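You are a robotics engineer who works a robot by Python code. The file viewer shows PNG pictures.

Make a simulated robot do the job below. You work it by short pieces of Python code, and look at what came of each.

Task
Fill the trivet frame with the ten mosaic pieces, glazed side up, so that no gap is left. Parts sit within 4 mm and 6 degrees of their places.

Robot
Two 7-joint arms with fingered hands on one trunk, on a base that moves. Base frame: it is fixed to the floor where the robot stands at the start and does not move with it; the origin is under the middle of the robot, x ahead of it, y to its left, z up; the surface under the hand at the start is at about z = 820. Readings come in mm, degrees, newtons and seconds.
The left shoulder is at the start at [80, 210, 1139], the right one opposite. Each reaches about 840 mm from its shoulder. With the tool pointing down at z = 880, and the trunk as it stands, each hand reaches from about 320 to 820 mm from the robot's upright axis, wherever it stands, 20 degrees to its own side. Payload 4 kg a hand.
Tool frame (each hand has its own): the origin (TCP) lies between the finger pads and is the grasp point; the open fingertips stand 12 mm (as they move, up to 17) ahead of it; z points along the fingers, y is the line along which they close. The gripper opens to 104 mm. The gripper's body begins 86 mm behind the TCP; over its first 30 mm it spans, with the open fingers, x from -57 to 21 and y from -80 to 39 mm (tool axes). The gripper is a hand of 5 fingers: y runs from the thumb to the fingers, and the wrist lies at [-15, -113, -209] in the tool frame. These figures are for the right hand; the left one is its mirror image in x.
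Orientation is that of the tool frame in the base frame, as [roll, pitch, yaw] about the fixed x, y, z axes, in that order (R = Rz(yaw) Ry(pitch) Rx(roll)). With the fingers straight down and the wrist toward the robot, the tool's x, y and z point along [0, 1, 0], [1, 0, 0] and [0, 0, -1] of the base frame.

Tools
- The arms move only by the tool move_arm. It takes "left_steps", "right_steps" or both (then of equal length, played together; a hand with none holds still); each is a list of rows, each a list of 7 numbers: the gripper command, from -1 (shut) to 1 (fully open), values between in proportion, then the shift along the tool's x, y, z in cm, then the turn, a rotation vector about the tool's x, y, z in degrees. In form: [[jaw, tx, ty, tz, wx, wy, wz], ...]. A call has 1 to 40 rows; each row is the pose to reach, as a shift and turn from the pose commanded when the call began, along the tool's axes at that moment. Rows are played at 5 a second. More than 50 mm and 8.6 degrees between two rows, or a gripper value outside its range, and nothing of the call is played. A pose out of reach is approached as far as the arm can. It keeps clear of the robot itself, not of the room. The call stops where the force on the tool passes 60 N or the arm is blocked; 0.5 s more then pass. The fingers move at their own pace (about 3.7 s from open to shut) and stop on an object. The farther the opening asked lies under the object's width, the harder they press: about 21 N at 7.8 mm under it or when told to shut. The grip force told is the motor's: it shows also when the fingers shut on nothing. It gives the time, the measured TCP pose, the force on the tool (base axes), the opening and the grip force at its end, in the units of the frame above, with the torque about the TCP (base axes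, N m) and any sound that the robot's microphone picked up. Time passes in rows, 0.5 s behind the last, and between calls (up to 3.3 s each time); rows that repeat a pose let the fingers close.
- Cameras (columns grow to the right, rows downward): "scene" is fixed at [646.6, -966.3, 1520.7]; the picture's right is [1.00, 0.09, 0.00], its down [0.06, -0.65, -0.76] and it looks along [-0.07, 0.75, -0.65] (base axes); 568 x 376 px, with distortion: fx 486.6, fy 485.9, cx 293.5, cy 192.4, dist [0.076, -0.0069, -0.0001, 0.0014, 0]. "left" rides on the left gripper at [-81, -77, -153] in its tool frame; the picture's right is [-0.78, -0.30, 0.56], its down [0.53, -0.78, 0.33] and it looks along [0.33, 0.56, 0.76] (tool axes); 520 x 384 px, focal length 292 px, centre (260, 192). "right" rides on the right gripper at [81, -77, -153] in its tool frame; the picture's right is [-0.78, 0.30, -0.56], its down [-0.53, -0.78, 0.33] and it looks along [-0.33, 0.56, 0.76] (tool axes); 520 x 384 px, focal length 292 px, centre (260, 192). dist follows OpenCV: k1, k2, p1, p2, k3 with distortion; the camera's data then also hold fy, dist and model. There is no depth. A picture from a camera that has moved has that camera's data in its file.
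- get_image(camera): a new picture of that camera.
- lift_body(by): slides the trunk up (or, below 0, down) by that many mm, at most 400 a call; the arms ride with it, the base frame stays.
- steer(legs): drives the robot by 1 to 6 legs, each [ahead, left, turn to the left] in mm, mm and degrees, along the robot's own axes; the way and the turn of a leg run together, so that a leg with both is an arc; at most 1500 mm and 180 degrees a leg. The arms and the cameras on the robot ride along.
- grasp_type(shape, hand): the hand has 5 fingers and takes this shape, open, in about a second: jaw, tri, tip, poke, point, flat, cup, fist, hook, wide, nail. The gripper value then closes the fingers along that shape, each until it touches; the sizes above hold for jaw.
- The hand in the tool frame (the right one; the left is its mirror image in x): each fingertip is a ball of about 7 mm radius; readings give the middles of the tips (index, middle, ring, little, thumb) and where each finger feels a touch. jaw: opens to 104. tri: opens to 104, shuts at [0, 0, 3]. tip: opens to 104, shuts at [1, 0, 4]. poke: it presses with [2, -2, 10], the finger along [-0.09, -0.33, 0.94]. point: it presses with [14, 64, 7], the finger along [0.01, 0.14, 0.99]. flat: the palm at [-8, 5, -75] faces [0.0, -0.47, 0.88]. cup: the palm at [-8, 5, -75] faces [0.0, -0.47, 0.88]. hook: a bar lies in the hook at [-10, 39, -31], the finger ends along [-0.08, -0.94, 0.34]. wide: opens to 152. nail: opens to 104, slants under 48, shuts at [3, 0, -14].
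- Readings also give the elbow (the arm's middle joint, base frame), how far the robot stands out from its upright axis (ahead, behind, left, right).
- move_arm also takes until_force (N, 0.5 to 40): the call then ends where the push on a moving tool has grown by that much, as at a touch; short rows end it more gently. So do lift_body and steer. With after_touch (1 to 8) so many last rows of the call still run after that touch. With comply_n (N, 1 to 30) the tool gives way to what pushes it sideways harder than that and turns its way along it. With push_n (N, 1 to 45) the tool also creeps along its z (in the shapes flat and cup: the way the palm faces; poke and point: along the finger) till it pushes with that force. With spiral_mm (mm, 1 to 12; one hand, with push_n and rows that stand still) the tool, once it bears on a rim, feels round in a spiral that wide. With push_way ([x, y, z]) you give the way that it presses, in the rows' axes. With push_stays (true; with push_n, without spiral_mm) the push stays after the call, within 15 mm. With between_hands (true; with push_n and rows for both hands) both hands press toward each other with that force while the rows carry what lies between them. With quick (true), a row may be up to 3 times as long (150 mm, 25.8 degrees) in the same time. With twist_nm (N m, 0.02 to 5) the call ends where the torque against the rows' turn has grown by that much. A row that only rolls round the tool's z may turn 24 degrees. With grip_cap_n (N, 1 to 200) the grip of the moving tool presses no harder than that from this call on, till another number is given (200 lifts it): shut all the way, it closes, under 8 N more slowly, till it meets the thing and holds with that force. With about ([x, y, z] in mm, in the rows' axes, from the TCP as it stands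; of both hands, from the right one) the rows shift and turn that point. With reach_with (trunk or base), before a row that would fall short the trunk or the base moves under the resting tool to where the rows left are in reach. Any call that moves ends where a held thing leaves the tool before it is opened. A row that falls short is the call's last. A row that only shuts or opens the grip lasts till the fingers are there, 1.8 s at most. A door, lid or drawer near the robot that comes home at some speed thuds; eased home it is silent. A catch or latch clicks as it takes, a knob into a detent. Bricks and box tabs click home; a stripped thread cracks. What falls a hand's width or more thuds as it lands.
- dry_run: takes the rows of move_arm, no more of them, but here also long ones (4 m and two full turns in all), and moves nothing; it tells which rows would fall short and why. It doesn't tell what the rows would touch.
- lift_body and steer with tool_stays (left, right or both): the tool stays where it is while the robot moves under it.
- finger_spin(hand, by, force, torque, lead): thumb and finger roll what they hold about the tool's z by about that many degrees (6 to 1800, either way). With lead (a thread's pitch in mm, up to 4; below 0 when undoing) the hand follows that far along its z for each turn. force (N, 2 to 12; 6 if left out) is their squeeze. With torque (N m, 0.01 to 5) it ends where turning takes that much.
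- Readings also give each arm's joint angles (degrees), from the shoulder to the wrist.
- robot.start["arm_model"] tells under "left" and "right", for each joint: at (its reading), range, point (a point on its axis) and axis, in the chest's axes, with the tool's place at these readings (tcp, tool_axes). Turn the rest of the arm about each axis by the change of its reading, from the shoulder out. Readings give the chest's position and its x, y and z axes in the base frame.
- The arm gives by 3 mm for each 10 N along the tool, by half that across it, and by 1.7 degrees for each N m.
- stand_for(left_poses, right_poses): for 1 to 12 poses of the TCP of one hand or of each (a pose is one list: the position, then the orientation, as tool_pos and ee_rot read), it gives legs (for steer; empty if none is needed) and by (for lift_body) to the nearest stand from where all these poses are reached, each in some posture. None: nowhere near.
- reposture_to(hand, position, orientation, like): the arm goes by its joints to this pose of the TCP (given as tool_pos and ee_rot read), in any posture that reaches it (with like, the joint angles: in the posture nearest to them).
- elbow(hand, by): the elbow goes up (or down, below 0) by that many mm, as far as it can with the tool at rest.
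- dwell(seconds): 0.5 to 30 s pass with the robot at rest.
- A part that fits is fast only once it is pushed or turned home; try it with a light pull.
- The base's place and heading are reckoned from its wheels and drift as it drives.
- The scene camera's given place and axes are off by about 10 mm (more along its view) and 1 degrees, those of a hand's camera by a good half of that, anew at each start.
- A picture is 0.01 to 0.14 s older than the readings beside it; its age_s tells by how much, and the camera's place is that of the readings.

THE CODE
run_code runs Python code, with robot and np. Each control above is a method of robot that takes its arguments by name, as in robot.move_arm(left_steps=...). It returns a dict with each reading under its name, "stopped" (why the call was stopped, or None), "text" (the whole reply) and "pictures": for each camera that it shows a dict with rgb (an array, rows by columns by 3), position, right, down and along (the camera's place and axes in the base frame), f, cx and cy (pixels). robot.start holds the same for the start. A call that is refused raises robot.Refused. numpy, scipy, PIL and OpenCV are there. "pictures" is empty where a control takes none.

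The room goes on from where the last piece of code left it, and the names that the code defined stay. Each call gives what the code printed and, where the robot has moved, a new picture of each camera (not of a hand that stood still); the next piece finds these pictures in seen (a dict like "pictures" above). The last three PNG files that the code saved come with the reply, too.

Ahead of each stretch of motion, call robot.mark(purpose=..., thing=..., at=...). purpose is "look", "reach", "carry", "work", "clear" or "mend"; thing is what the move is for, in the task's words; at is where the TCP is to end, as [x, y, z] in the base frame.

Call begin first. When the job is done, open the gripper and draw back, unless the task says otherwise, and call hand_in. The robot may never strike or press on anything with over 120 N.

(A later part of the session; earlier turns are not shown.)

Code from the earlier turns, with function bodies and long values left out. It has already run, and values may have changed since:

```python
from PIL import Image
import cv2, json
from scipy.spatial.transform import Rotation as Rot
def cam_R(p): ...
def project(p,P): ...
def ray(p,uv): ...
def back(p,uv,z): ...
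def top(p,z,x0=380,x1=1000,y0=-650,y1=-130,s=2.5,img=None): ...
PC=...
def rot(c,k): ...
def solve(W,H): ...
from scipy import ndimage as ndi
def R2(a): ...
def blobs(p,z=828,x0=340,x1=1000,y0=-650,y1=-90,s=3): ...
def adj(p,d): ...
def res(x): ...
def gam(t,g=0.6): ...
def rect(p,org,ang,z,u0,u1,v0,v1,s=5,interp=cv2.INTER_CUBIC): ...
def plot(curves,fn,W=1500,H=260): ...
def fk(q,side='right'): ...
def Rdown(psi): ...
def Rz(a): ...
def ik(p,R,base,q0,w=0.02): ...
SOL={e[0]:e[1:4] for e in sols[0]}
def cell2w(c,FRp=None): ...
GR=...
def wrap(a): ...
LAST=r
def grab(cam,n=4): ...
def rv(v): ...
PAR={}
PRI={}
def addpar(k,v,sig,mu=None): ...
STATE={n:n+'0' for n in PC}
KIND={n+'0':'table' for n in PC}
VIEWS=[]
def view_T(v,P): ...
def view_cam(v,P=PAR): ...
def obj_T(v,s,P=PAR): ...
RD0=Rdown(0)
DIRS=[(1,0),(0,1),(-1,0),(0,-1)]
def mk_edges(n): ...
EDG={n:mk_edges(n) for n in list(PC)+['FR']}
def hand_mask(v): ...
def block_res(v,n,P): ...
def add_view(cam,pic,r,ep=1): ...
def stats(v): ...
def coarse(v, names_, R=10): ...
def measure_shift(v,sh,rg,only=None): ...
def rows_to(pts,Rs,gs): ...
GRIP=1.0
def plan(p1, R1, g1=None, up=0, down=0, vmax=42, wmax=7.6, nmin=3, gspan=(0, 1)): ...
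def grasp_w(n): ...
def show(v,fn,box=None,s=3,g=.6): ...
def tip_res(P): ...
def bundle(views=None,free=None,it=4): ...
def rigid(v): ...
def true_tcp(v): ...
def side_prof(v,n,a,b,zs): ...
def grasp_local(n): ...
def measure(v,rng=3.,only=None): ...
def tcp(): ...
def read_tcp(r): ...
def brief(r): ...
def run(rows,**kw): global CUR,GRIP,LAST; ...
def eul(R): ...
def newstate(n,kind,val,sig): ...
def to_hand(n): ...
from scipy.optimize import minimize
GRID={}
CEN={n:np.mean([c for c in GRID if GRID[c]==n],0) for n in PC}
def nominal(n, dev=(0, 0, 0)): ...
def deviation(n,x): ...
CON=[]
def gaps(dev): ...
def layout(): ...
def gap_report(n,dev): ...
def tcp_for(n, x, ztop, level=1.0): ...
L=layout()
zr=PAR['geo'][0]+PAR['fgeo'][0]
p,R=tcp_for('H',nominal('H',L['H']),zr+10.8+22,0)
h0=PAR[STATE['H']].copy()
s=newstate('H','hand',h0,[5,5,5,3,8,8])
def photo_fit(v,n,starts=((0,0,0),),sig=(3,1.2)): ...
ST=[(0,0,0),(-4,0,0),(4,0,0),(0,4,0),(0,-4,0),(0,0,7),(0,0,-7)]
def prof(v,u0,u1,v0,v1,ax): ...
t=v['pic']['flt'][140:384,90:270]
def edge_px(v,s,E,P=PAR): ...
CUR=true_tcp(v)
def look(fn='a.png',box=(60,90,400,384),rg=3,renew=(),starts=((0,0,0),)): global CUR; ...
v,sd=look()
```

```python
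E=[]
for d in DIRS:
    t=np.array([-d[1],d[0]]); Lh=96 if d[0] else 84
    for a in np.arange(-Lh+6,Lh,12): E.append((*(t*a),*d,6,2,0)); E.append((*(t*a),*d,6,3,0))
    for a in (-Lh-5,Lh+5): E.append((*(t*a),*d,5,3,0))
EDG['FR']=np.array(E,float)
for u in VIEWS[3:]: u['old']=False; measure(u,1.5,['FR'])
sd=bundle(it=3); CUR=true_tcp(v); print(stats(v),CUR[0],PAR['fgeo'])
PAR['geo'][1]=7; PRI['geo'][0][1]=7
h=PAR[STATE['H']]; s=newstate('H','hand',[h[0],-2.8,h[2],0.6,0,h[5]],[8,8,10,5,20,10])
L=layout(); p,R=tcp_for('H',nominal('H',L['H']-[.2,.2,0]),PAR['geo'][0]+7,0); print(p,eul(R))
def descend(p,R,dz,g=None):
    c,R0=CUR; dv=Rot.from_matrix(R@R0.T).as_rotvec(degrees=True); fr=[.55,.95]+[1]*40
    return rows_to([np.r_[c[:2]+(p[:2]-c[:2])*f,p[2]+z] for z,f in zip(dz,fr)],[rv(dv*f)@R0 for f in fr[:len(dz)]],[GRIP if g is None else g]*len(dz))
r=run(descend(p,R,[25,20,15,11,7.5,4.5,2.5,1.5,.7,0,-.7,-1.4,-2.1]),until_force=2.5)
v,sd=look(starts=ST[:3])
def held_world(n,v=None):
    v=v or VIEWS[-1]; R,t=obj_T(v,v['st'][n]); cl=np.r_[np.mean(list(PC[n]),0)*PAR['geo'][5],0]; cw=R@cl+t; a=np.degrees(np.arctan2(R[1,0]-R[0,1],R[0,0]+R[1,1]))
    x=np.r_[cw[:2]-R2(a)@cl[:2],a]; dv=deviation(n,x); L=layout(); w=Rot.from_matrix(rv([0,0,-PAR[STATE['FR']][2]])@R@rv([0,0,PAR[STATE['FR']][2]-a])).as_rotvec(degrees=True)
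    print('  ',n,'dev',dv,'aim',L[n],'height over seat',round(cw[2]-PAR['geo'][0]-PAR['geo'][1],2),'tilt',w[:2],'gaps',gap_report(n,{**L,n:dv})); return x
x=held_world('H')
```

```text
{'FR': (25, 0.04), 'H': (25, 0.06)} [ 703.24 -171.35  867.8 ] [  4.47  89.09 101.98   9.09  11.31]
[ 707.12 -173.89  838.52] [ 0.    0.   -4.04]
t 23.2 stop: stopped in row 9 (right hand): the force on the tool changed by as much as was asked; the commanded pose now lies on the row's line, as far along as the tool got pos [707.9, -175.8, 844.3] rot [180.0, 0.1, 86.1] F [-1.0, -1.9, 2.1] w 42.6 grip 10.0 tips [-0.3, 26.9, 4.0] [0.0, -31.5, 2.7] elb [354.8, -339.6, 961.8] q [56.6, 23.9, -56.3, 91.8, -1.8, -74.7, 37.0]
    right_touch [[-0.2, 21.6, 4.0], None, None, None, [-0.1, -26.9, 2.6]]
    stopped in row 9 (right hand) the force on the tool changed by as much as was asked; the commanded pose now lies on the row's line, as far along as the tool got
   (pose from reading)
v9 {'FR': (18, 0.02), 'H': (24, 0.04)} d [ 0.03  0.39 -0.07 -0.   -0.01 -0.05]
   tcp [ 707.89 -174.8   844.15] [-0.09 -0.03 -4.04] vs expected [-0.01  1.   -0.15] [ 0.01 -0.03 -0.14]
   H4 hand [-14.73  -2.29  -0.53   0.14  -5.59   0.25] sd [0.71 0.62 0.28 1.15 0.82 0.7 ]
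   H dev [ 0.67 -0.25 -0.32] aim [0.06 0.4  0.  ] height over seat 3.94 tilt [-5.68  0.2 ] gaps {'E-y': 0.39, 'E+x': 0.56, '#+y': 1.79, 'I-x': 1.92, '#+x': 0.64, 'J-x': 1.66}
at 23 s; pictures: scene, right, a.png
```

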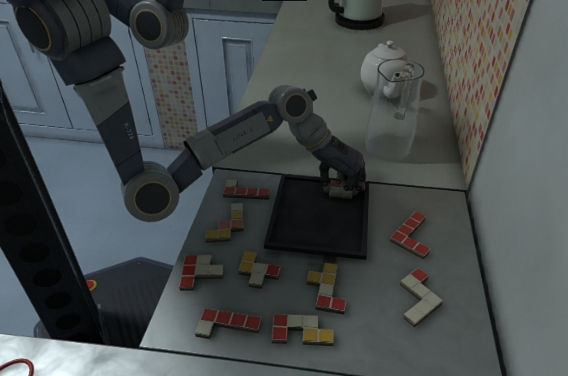

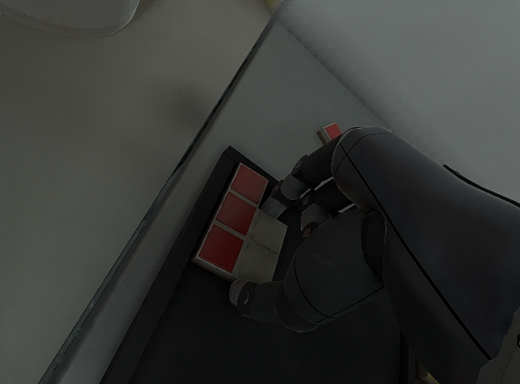

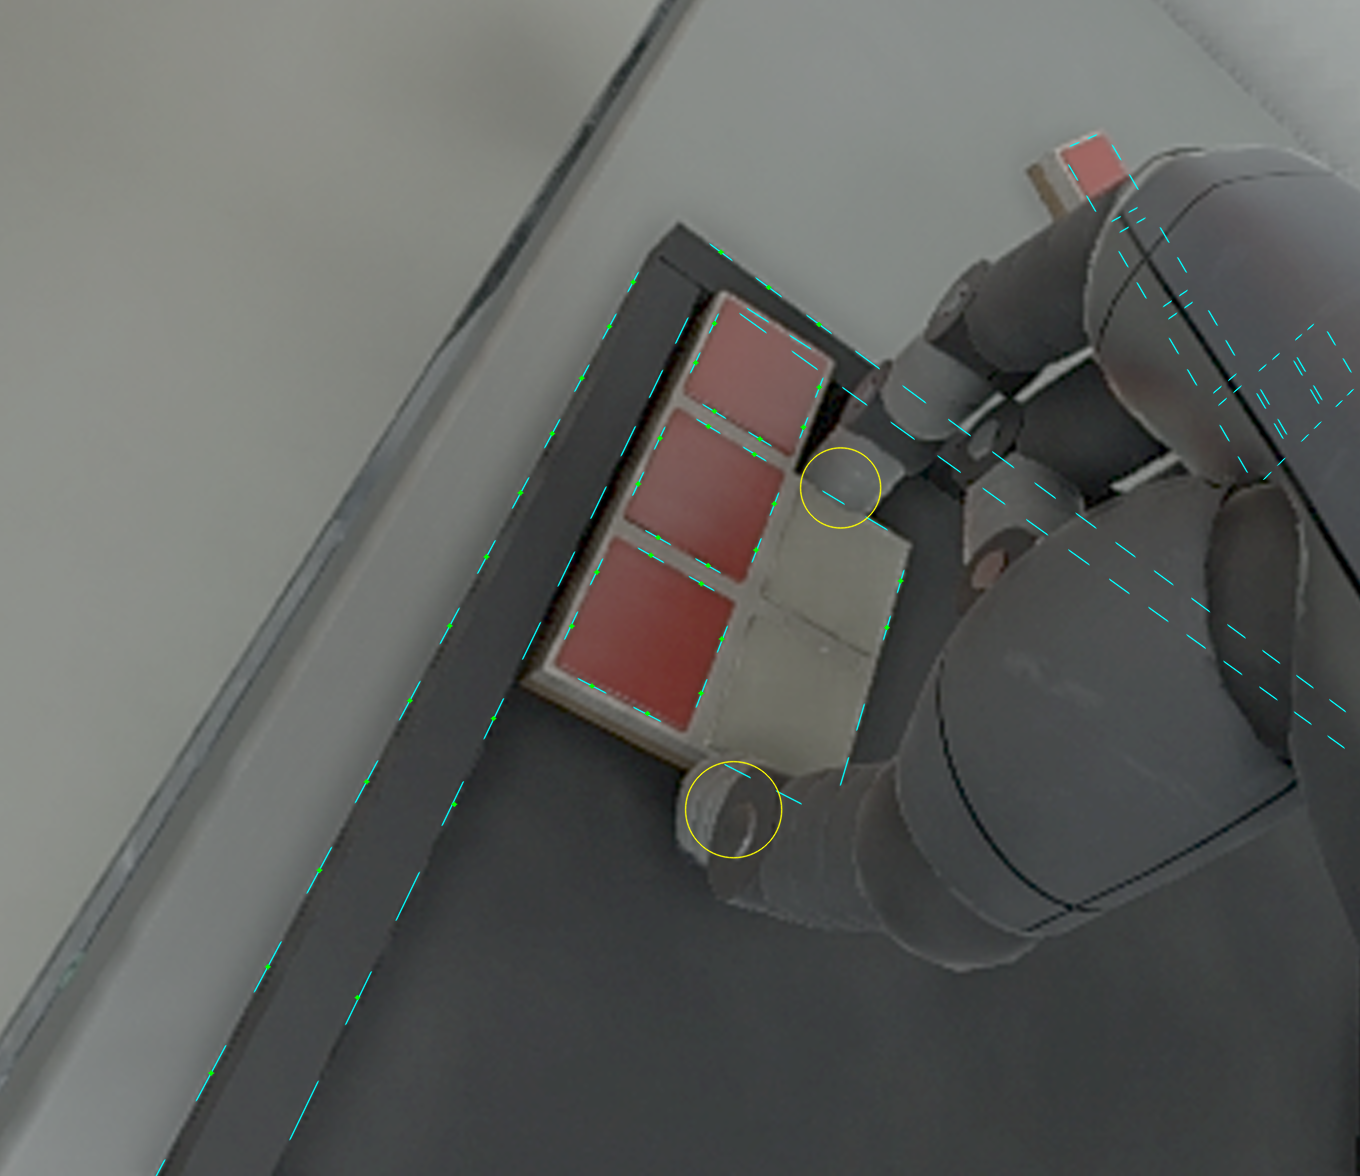

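```python
L=layout(); p,R=tcp_for('H',nominal('H',L['H']+[0,.2,0]),PAR['geo'][0]+7,0); p[2]=PAR['geo'][0]+7+0.1; print(p,eul(R))
r=run(descend(p,R,[3.6,2,.8,0]),until_force=8)
v,sd=look(); x=held_world('H')
```

```text
[ 707.4  -173.94  838.89] [ 0.    0.   -3.72]
t 24.2 stop: None pos [707.3, -174.2, 841.3] rot [179.8, -0.4, 85.9] F [0.0, -1.6, 4.9] w 42.7 grip 10.4 tips [-0.3, 26.9, 4.0] [0.0, -31.5, 2.7] elb [349.4, -340.9, 959.6] q [57.1, 23.1, -56.3, 91.6, -1.8, -73.5, 36.8]
    right_touch [[-0.1, 22.1, 4.6], None, None, None, [-0.1, -27.0, 2.7]]
v10 {'FR': (23, 0.03), 'H': (24, 0.05)} d [-0.1   0.23  0.16  0.04  0.01  0.03]
   tcp [ 707.   -174.12  841.16] [ 0.51 -0.17 -4.07] vs expected [-0.41 -0.18  2.27] [ 0.51 -0.17 -0.35]
   H5 hand [-14.59  -2.28  -0.79   0.29  -0.79   0.18] sd [0.73 0.63 0.28 1.15 0.7  0.6 ]
   H dev [-0.07  0.38 -0.61] aim [0.06 0.41 0.  ] height over seat 2.54 tilt [-0.28  0.01] gaps {'E-y': 0.8, 'E+x': 1.31, '#+y': 1.0, 'I-x': 1.17, '#+x': 1.28, 'J-x': 0.78}
at 24 s; pictures: scene, right, a.png
```

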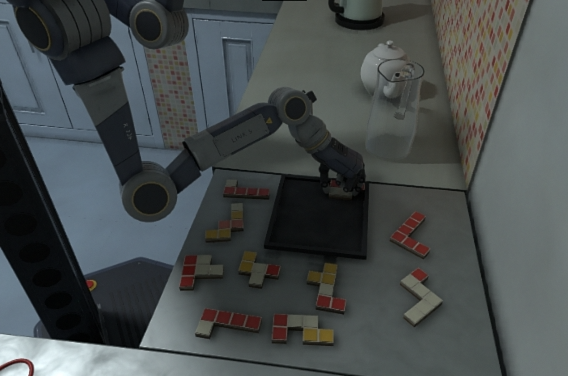

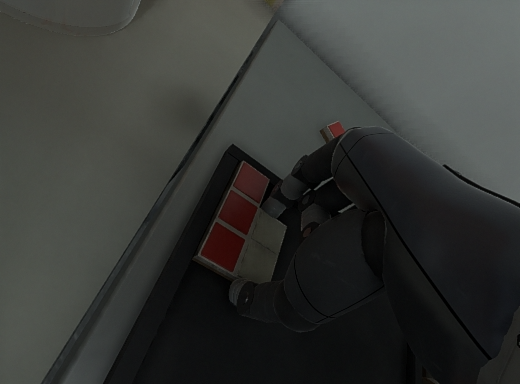

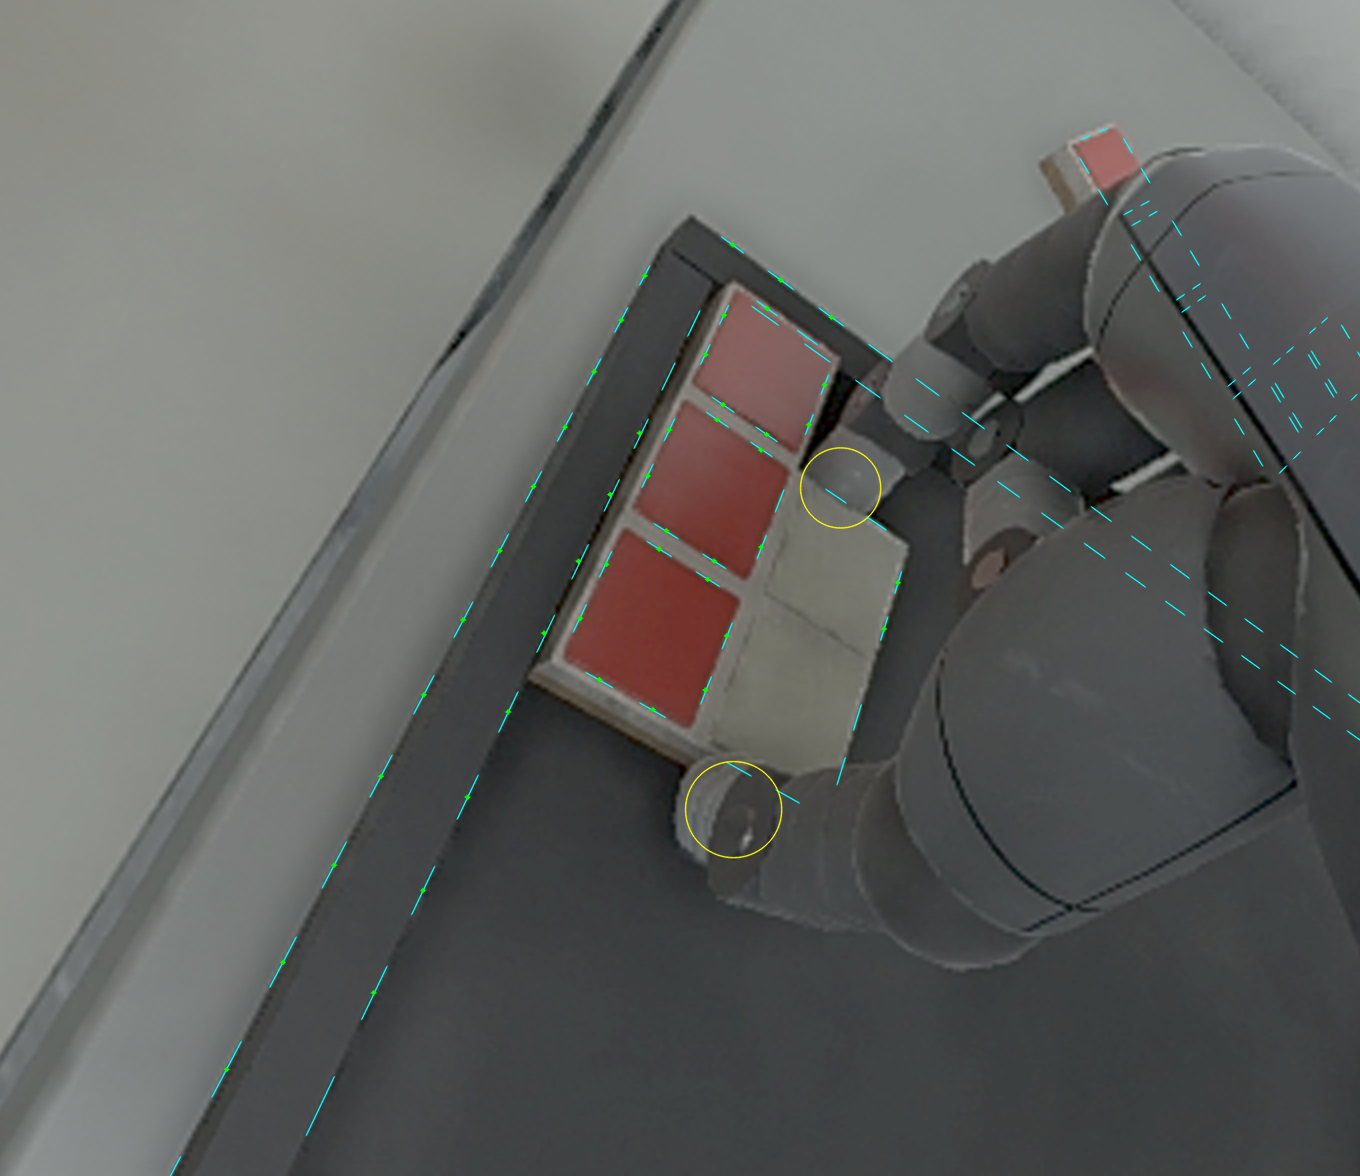

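```python
PAR['geo'][1]=9.3; PRI['geo'][0][1]=9.3
CUR=(p,R); G=lambda w:w/52-1
def chain(segs):
    # segs: functions that give rows from CUR/GRIP; joined into one call
    global CUR,GRIP
    c0,g0=CUR,GRIP; P_=[];R_=[];G_=[]
    for f in segs:
        rows=f(); c,R=CUR
        for w in rows: P_.append(c+R@np.array(w[1:4])*10); R_.append(R@rv(w[4:])); G_.append(w[0])
        CUR=(P_[-1],R_[-1]); GRIP=G_[-1]
    CUR,GRIP=c0,g0; return rows_to(P_,R_,G_)
NAME={'H':'mosaic piece 1 (red and white P shape)','I':'mosaic piece 2 (long red L)'}
robot.mark(purpose='clear',thing=NAME['H'],at=(p+[0,0,2]).round(1).tolist())
R1=rv([0,0,.25])@R
r=run(rows_to([p+[0,0,1.9],p+[0,0,2.1]],[R1,R1],[-1,G(57)])+rows_to([p+[0,0,2.3]],[R1],[G(57)]))
newstate('H','in',x,[5,5,5]); v,sd=look(); x=held_world('H'); print(PAR['geo'])
```

```text
t 26.2 stop: None pos [706.5, -173.8, 841.0] rot [179.7, -0.1, 86.4] F [-0.1, -0.1, 1.0] w 55.5 grip 0.1 tips [-0.1, 35.9, 3.9] [0.5, -35.5, 2.2] elb [349.4, -340.9, 959.6] q [57.0, 23.2, -56.4, 91.6, -1.9, -73.5, 36.3]
    right_touch [None, None, None, None, [4.0, -40.2, 12.4]]
v11 {'FR': (24, 0.03), 'H': (24, 0.04)} d [-0.31 -0.62  0.31  0.06  0.01  0.06]
   tcp [ 706.46 -173.78  840.25] [ 0.14 -0.28 -3.57] vs expected [-0.94  0.16 -0.94] [ 0.14 -0.28 -0.1 ]
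   H6 in [ 692.69 -175.15   -4.32] sd [0.79 0.63 0.21]
   H dev [ 0.08  0.73 -0.05] aim [ 0.08  0.73 -0.05] height over seat 0.0 tilt [0. 0.] gaps {'E-y': 1.34, 'E+x': 1.1, '#+y': 0.98, 'I-x': 1.35, '#+x': 1.36, 'J-x': 1.19}
[831.68   9.48  10.91  12.1   -0.84  25.19  -0.45]
at 26 s; pictures: scene, right, a.png
```

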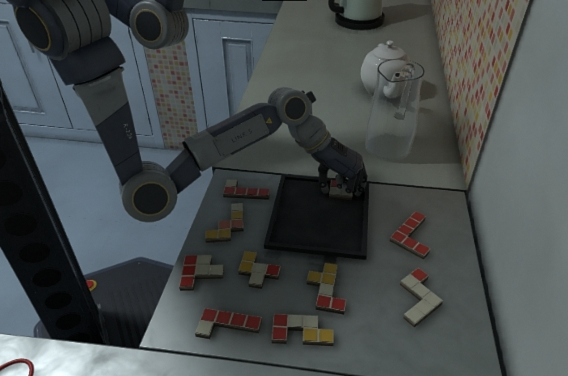

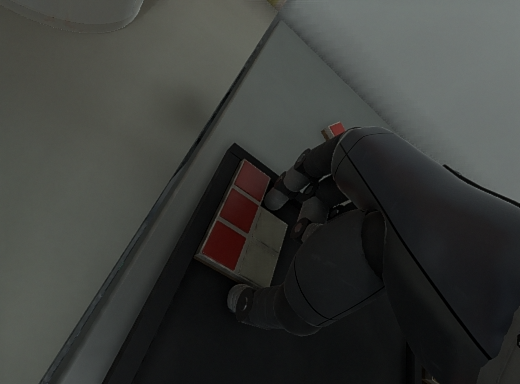

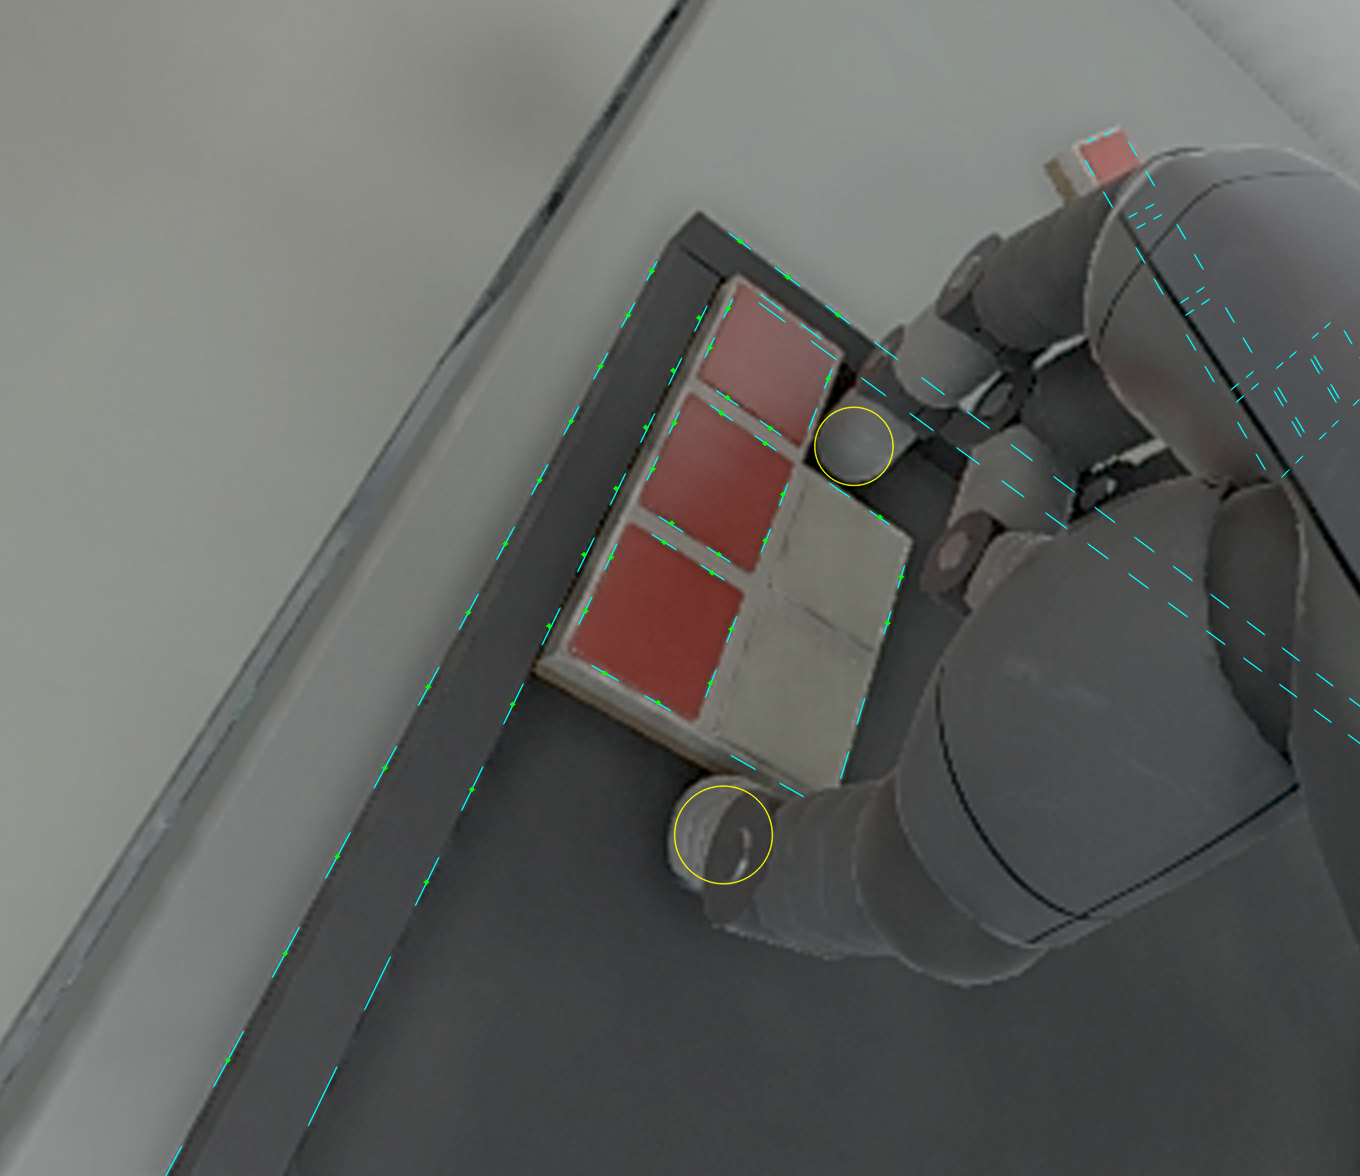

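```python
from math import comb
def plan(p1,R1,g1=None,s0=0,up=0,down=0,s1=0,vmax=42,wmax=7.8,nmin=3,gspan=(.25,.85)):
    c,R=tcp(); p1=np.array(p1,float); g1=GRIP if g1 is None else g1; Z=np.array([0,0,1.])
    u=np.linspace(0,1,400)[:,None]; c1=c+Z*s0; p0=p1+Z*s1; a=c1+Z*up; b=p0+Z*down
    B=[c1,c1+(a-c1)*.7,a,b,p0+(b-p0)*.7,p0]
    P=sum(comb(5,i)*u**i*(1-u)**(5-i)*B[i] for i in range(6)); w=(10*u**3-15*u**4+6*u**5)[:,0]
    P=np.vstack([c,P,p1]); w=np.r_[0,w,1]; N=len(w); dv=Rot.from_matrix(R1@R.T).as_rotvec(degrees=True)
    cost=np.r_[0,np.cumsum(np.maximum(np.linalg.norm(np.diff(P,axis=0)*[1,1,1.7],axis=1)/vmax,np.diff(w)*np.linalg.norm(dv)/wmax))]+np.arange(N)*1e-9
    for n in range(nmin,41):
        sp=np.minimum(1,np.minimum(np.arange(n)+.6,n-np.arange(n)-.4)/2.6)
        if sp.sum()>=cost[-1]: break
    s=np.cumsum(sp)/sp.sum(); j=np.interp(s*cost[-1],cost,np.arange(N))
    pts=np.stack([np.interp(j,np.arange(N),P[:,i]) for i in range(3)],1); ww=np.interp(j,np.arange(N),w)
    return rows_to(pts,[rv(dv*x)@R for x in ww],GRIP+(g1-GRIP)*np.clip((s-gspan[0])/(gspan[1]-gspan[0]),0,1))
def reach(n,hover=22,dry=False,extra=13):
    gp,ga,gw=grasp_w(n); z=PAR['geo'][0]+1.3
    rows=plan([*gp,z+hover],Rdown(ga),G(gw*25.2-1+extra),s0=20,up=25,down=30)
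    d=robot.dry_run(right_steps=rows); print(len(rows),gp,ga,d['text'].split('\n')[0])
    if dry or not d['text'].startswith('every row'): print(d['text']); return False
    robot.mark(purpose='reach',thing=NAME[n],at=[*gp.round(1).tolist(),round(z,1)]); r=run(rows); look(); print(grasp_w(n)); return not r['stopped']
GR['I']=((1.0,7),-90,1)
reach('I')
```

```text
9 [ 833.38 -274.7 ] -36.30454815959229 every row is in reach
t 28.5 stop: None pos [833.4, -276.3, 854.5] rot [-179.9, 0.0, 53.7] F [0.3, 0.1, 0.3] w 34.5 grip 0.1 tips [-0.3, 26.7, 3.5] [-0.3, -26.6, 3.5] elb [459.8, -341.6, 1020.1] q [44.0, 45.9, -42.3, 58.8, -2.6, -75.8, 60.4]
v12 {'I': (26, 0.09), 'FR': (9, 0.01)} d [-0.51  0.12  0.39 -0.04  0.01  0.04]
   tcp [ 833.83 -275.82  854.02] [ -0.03   0.16 -36.31] vs expected [ 0.45 -1.12 -0.96] [-0.03  0.16 -0.  ]
(array([ 833.66, -274.9 ]), np.float64(-36.28872935094728), 1)
at 29 s; pictures: scene, right, a.png
```

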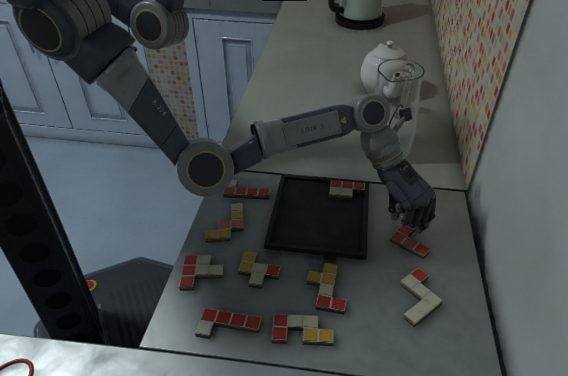

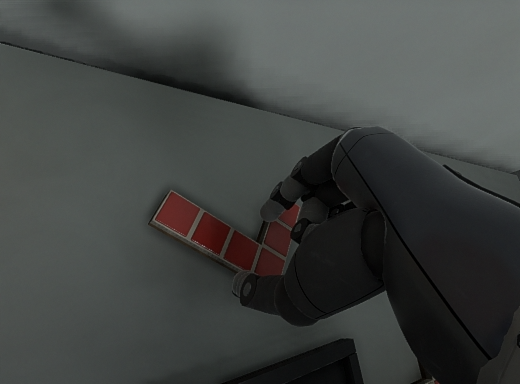

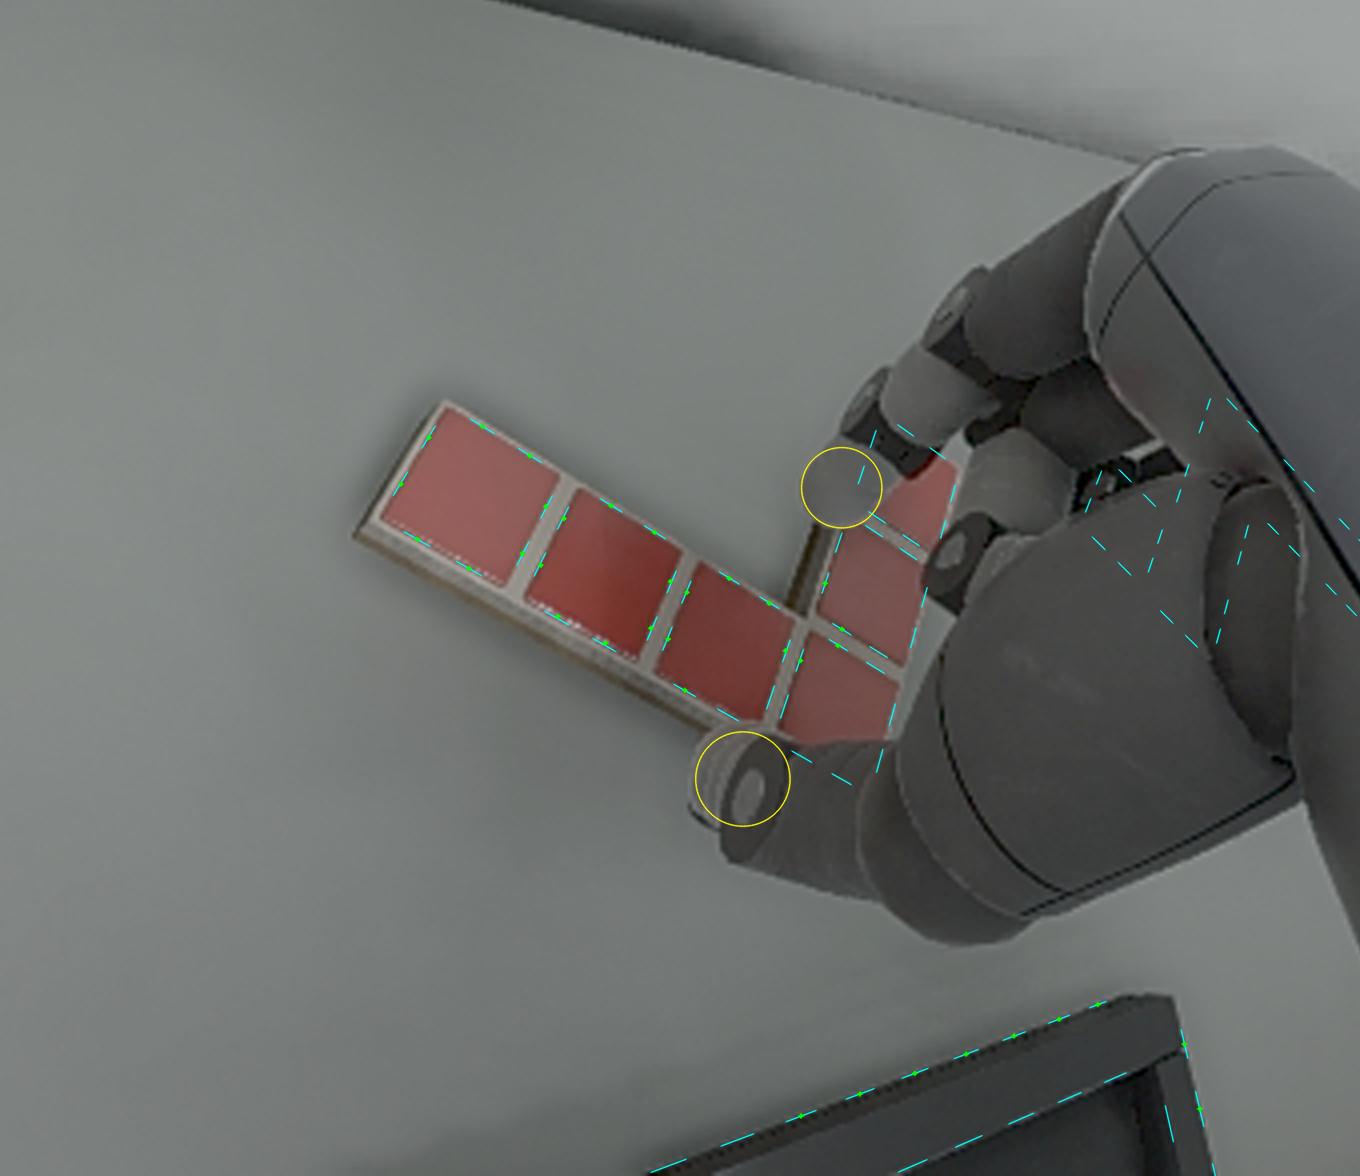

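```python
def pick(n,dz=1.3,cap=10):
    gp,ga,gw=grasp_w(n); p=np.r_[gp+R2(ga)@[.8,0],PAR['geo'][0]+dz]; R=Rdown(ga); h=CUR[0][2]-p[2]
    rows=descend(p,R,[h*.75,h*.35,h*.08,0]); rows+=[[-1]+rows[-1][1:]]
    r=run(rows,grip_cap_n=cap); s=to_hand(n); print('   expected',PAR[s]); look()
pick('I')
```

```text
t 31.2 stop: None pos [834.2, -275.3, 833.6] rot [-180.0, 0.0, 53.7] F [-0.3, 0.0, 0.0] w 18.7 grip 10.3 tips [-0.3, 17.3, 3.5] [-0.6, -16.2, 2.3] elb [455.3, -332.7, 1014.8] q [43.1, 44.9, -42.4, 55.8, -3.6, -72.5, 61.8]
    right_touch [[-0.1, 12.5, 3.8], None, None, None, [-0.4, -11.8, 3.5]]
   expected [ -0.8 -25.2   0.   -1.3  -0.   -0. ]
v13 {'FR': (9, 0.03), 'I': (18, 0.09)} d [-0.3   0.3  -0.35  0.05 -0.02  0.05]
   tcp [ 834.51 -274.28  832.3 ] [  0.09   0.05 -36.33] vs expected [ 0.2   1.1  -0.37] [ 0.09  0.05 -0.04]
   I1 hand [  1.8  -26.18   0.91  -0.41  -0.1   -0.28] sd [0.61 0.47 0.38 0.81 0.61 0.8 ]
at 31 s; pictures: scene, right, a.png
```

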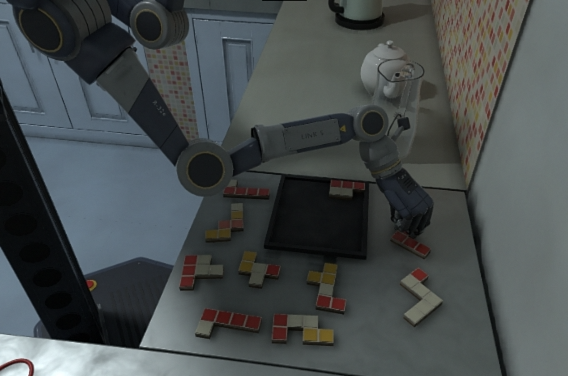

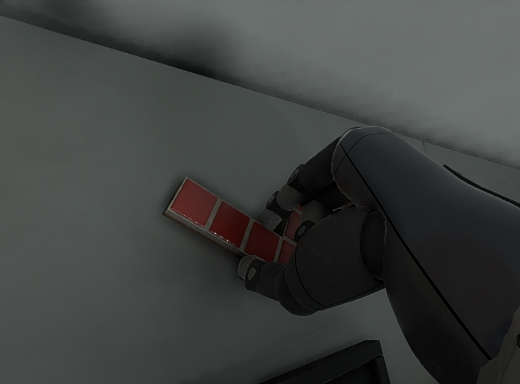

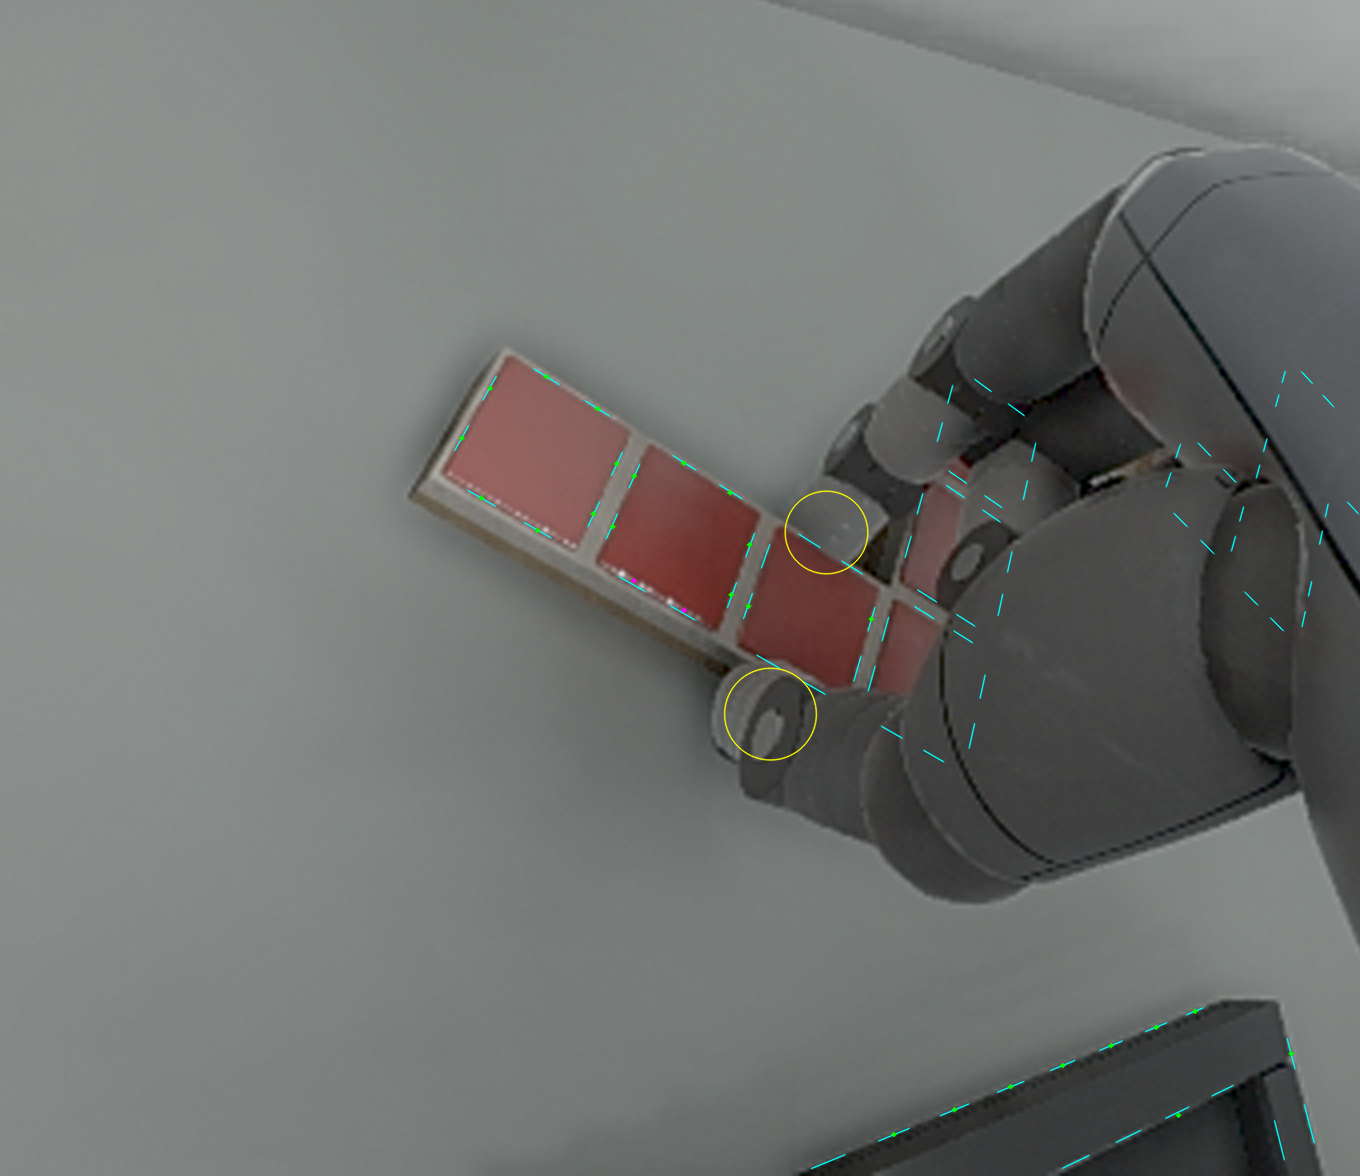

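```python
def seat(): return PAR['geo'][0]+PAR['geo'][1]
def carry(n,hov=21,up=25,**kw):
    L=layout(); p,R=tcp_for(n,nominal(n,L[n]),seat()+hov,0)
    rows=plan(p,R,s0=22,up=up,down=20,**kw); d=robot.dry_run(right_steps=rows); print(len(rows),p,eul(R),d['text'].split('\n')[0])
    if not d['text'].startswith('every row'): print(d['text']); return
    robot.mark(purpose='carry',thing=NAME[n],at=(p-[0,0,hov-4]).round(1).tolist()); run(rows); look(starts=ST[:3]); return held_world(n)
x=carry('I')
```

```text
12 [ 620.07 -143.61  862.36] [  0.     0.   -95.17] every row is in reach
t 34.4 stop: None pos [620.8, -142.8, 865.4] rot [179.8, 0.3, -5.2] F [0.1, 0.8, -0.6] w 18.8 grip 10.5 tips [0.1, 15.8, 4.2] [-0.6, -16.2, 2.3] elb [337.2, -115.2, 995.5] q [-30.0, 39.0, 42.2, 72.0, -62.4, -114.2, 102.9]
    right_touch [[0.3, 12.1, 4.4], None, None, None, [-0.2, -11.6, 3.5]]
v14 {'A': (3, 0.11), 'C': (10, 0.09), 'D': (21, 0.06), 'E': (16, 0.05), 'F': (23, 0.07), 'G': (6, 0.06), 'H': (32, 0.06), 'FR': (67, 0.05), 'I': (17, 0.06)} d [ 0.35  0.59 -0.47  0.04 -0.03  0.02]
   tcp [ 621.92 -142.13  864.36] [ -0.22  -0.11 -95.29] vs expected [1.85 1.48 2.  ] [-0.22 -0.11 -0.13]
   I2 hand [  0.57 -26.09   0.34  -0.59   1.57  -0.08] sd [0.53 0.42 0.49 0.83 0.89 0.77]
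   I dev [ 1.82  3.19 -0.75] aim [-0.2   0.5  -0.05] height over seat 23.74 tilt [-0.22 -1.35] gaps {'#+y': -1.91, '#-x': 2.71, 'J-y': 3.16, 'J+x': -0.8, 'H+x': -0.54}
at 34 s; pictures: scene, right, a.png
```

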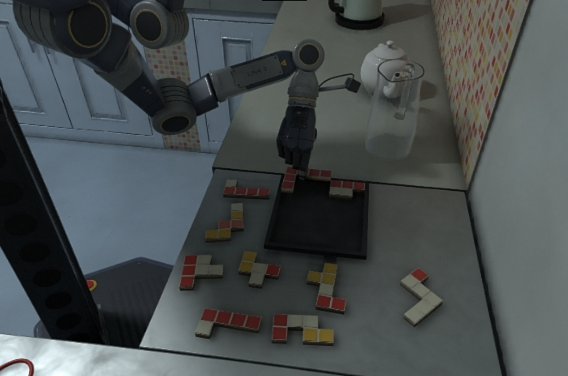

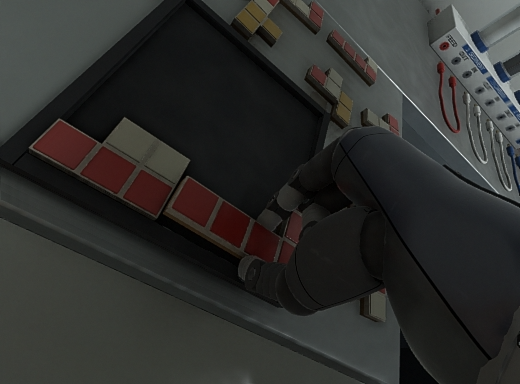

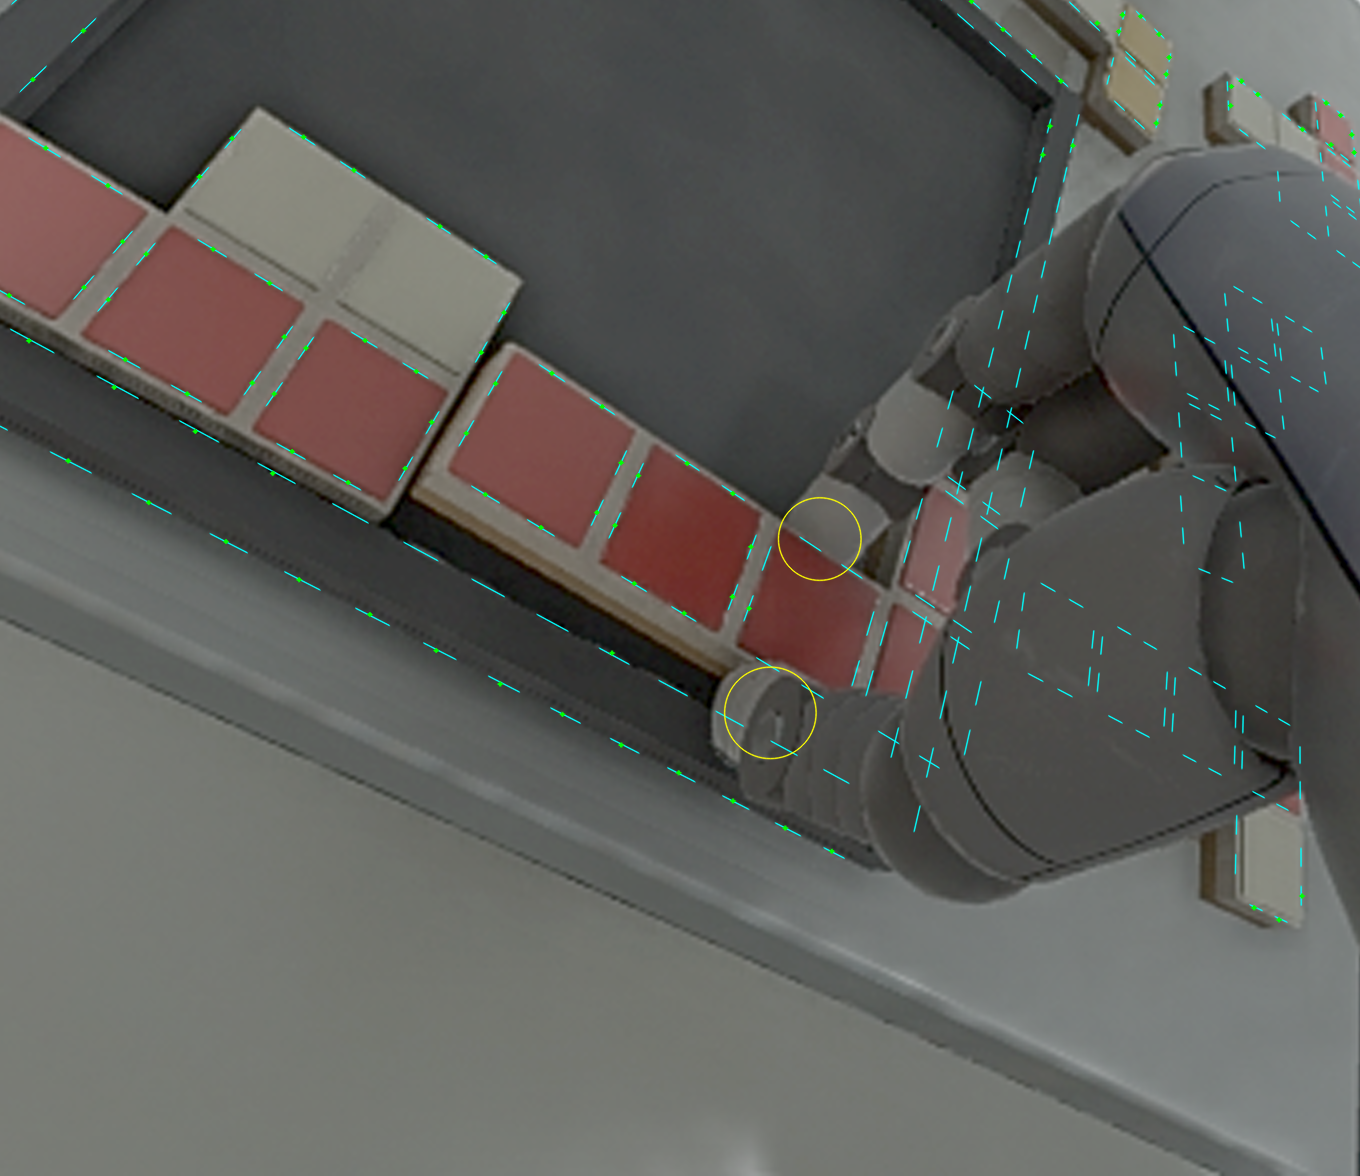

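```python
_objT=obj_T
def obj_T(v,s,P=PAR): return _objT(v.get('link',v),s,P)
def bundle(views=None,free=None,it=4):
    views=VIEWS if views is None else views
    bl=[]
    for v in views:
        for n in v['obs']:
            ks=[v['cam'],'b'+v['cam'],'geo',v['st'][n]]+(['fgeo'] if n=='FR' else [])+([v['key']] if v['cam']!='scene' else [])+(['odo'] if v['ep']==0 and v['cam']!='scene' else [])
            if 'link' in v and KIND[v['st'][n]]=='hand': ks.append(v['link']['key'])
            ks=[k for k in ks if free is None or k in free]
            if ks: bl.append((v,n,ks))
    keys=sorted({k for b in bl for k in b[2]}); ix={}; N=0
    for k in keys: ix[k]=np.arange(N,N+len(PAR[k])); N+=len(PAR[k])
    if not N: return {}
    def jac(fn,ks,r0):
        J=[]
        for k in ks:
            for j in range(len(PAR[k])):
                Q=dict(PAR); Q[k]=PAR[k].copy(); Q[k][j]+=1e-3; J.append((fn(Q)-r0)/1e-3)
        return np.array(J).T
    for _ in range(it):
        A=np.zeros((N,N)); g=np.zeros(N)
        for k in keys: mu,sg=PRI[k]; A[ix[k],ix[k]]+=1/sg**2; g[ix[k]]+=(PAR[k]-mu)/sg**2
        if 'right' in keys:
            r0=tip_res(PAR); J=jac(tip_res,['right'],r0); I=ix['right']; A[np.ix_(I,I)]+=J.T@J; g[I]+=J.T@r0
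        for v,n,ks in bl:
            r0=block_res(v,n,PAR); c=v.setdefault('JC',{}).get(n)
            if c and c[0]==ks and c[1] is v['obs'][n] and (v.get('old') or _%2): J=c[2]
            else: J=jac(lambda Q:block_res(v,n,Q),ks,r0); v['JC'][n]=(ks,v['obs'][n],J)
            c=max(.8,1.5*np.median(np.abs(r0))); w=1/(1+(r0/c)**2); I=np.concatenate([ix[k] for k in ks])
            A[np.ix_(I,I)]+=J.T@(J*w[:,None]); g[I]+=J.T@(w*r0)
        dx=-np.linalg.solve(A,g)
        for k in keys: PAR[k]=PAR[k]+dx[ix[k]]
    sd=np.sqrt(np.diag(np.linalg.inv(A))); return {k:sd[ix[k]] for k in keys}
_measure2=measure
def measure(v,rng=3.,only=None):
    only=list(v['st']) if only is None else only; held=[n for n in v['st'] if KIND[v['st'][n]]=='hand']
    a=[n for n in only if n in held]; b=[n for n in only if n not in held]
    if a: _measure2(v,rng,a)
    m0=v['mask']; m=m0.copy()
    for n in held:
        R,t=obj_T(v,v['st'][n]); cam=view_cam(v)
        for c in PC[n]:
            W=np.array([[c[0]*25.2+i,c[1]*25.2+j,k] for i in(-14,14) for j in(-14,14) for k in(0,-11)])@R.T+t
            cv2.fillConvexPoly(m,cv2.convexHull(project(cam,W).round().astype(np.int32)),1)
    v['mask']=m
    if b: _measure2(v,rng,b)
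    v['mask']=m0
    if 'FR' in b and 'FR' in v['obs']:   # inner rim edges next to seated pieces are unreliable
        E,pts,w=v['obs']['FR']; k=np.ones(len(E),bool)
        for i,e in enumerate(E):
            if e[5]==2:
                q=(e[:2]+e[2:4]*[75,87.5])/25+[3,3.5]; n=GRID[int(np.clip(round(q[0]),0,6)),int(np.clip(round(q[1]),0,7))]
                if KIND[v['st'][n]] in('in','free'): k[i]=False
        if k.sum()>2: v['obs']['FR']=(E[k],pts[k],w[k])
        else: del v['obs']['FR']
def last_hand(): return [u for u in VIEWS if u['cam']=='right'][-1]
def scene_look(only,fn='b.png'):
    global CUR
    hv=last_hand(); v=add_view('scene',grab('scene',3),LAST); v['link']=hv; c,R=true_tcp(hv); cam=view_cam(v); T=np.array(hv['tips'])
    caps=[(T[0],T[0]+[0,18,-45],9),(T[4],T[4]+[0,-18,-45],11),(T[0]+[0,18,-45],[0,20,-90],13),(T[4]+[0,-18,-45],[0,-45,-100],20),([-10,15,-50],[-40,10,-62],17),([-10,-3,-48],[-37,-8,-62],10),([-20,0,-100],[-15,-113,-209],50)]
    for a,b,rad in caps:
        for f_ in np.linspace(0,1,10):
            w=R@(np.array(a)*(1-f_)+np.array(b)*f_)+c; q=project(cam,w); cv2.circle(v['mask'],(int(round(q[0])),int(round(q[1]))),int(rad*cam['f']/((w-cam['position'])@cam['along'])+1),1,-1)
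    fr={hv['key'],*[v['st'][n] for n in only if KIND[v['st'][n]]=='hand']}
    measure(v,1.5,only); bundle([hv,v],fr,it=3); measure(v,1.,only); sd=bundle(it=2); CUR=true_tcp(hv); print(v['key'],'scene',stats(v))
    for n in only: print('  ',v['st'][n],PAR[v['st'][n]],'sd',sd.get(v['st'][n]))
    show(v,fn,(255,155,380,265),8,.6); return v
_hw=held_world
def held_world(n,v=None): return _hw(n,v or last_hand())
scene_look(['I','H']); x=held_world('I')
def lower(n,h,level=1.,off=(0,0,0),force=3):
    L=layout(); p,R=tcp_for(n,nominal(n,L[n]+np.array(off)),seat()+h,level); H=CUR[0][2]-p[2]; print(p,eul(R),H)
    dz=[H*.85,H*.55,H*.28,H*.08,0] if H>7 else [H*.75,H*.35,0]
    run(descend(p,R,dz),until_force=force); look(); scene_look([n]); return held_world(n)
```

```text
v15 scene {'I': (30, 0.13), 'H': (15, 0.14)}
   I2 [  0.81 -26.23   0.29  -0.67   1.1    0.11] sd [0.44 0.36 0.25 0.72 0.32 0.45]
   H6 [ 693.   -175.74   -4.28] sd [0.39 0.42 0.15]
   I dev [ 1.78  2.84 -0.82] aim [-0.21  0.48 -0.05] height over seat 23.44 tilt [-0.04 -0.87] gaps {'#+y': -1.66, '#-x': 2.63, 'J-y': 2.74, 'J+x': -0.76, 'H+x': -0.43}
at 34 s; pictures: b.png
```

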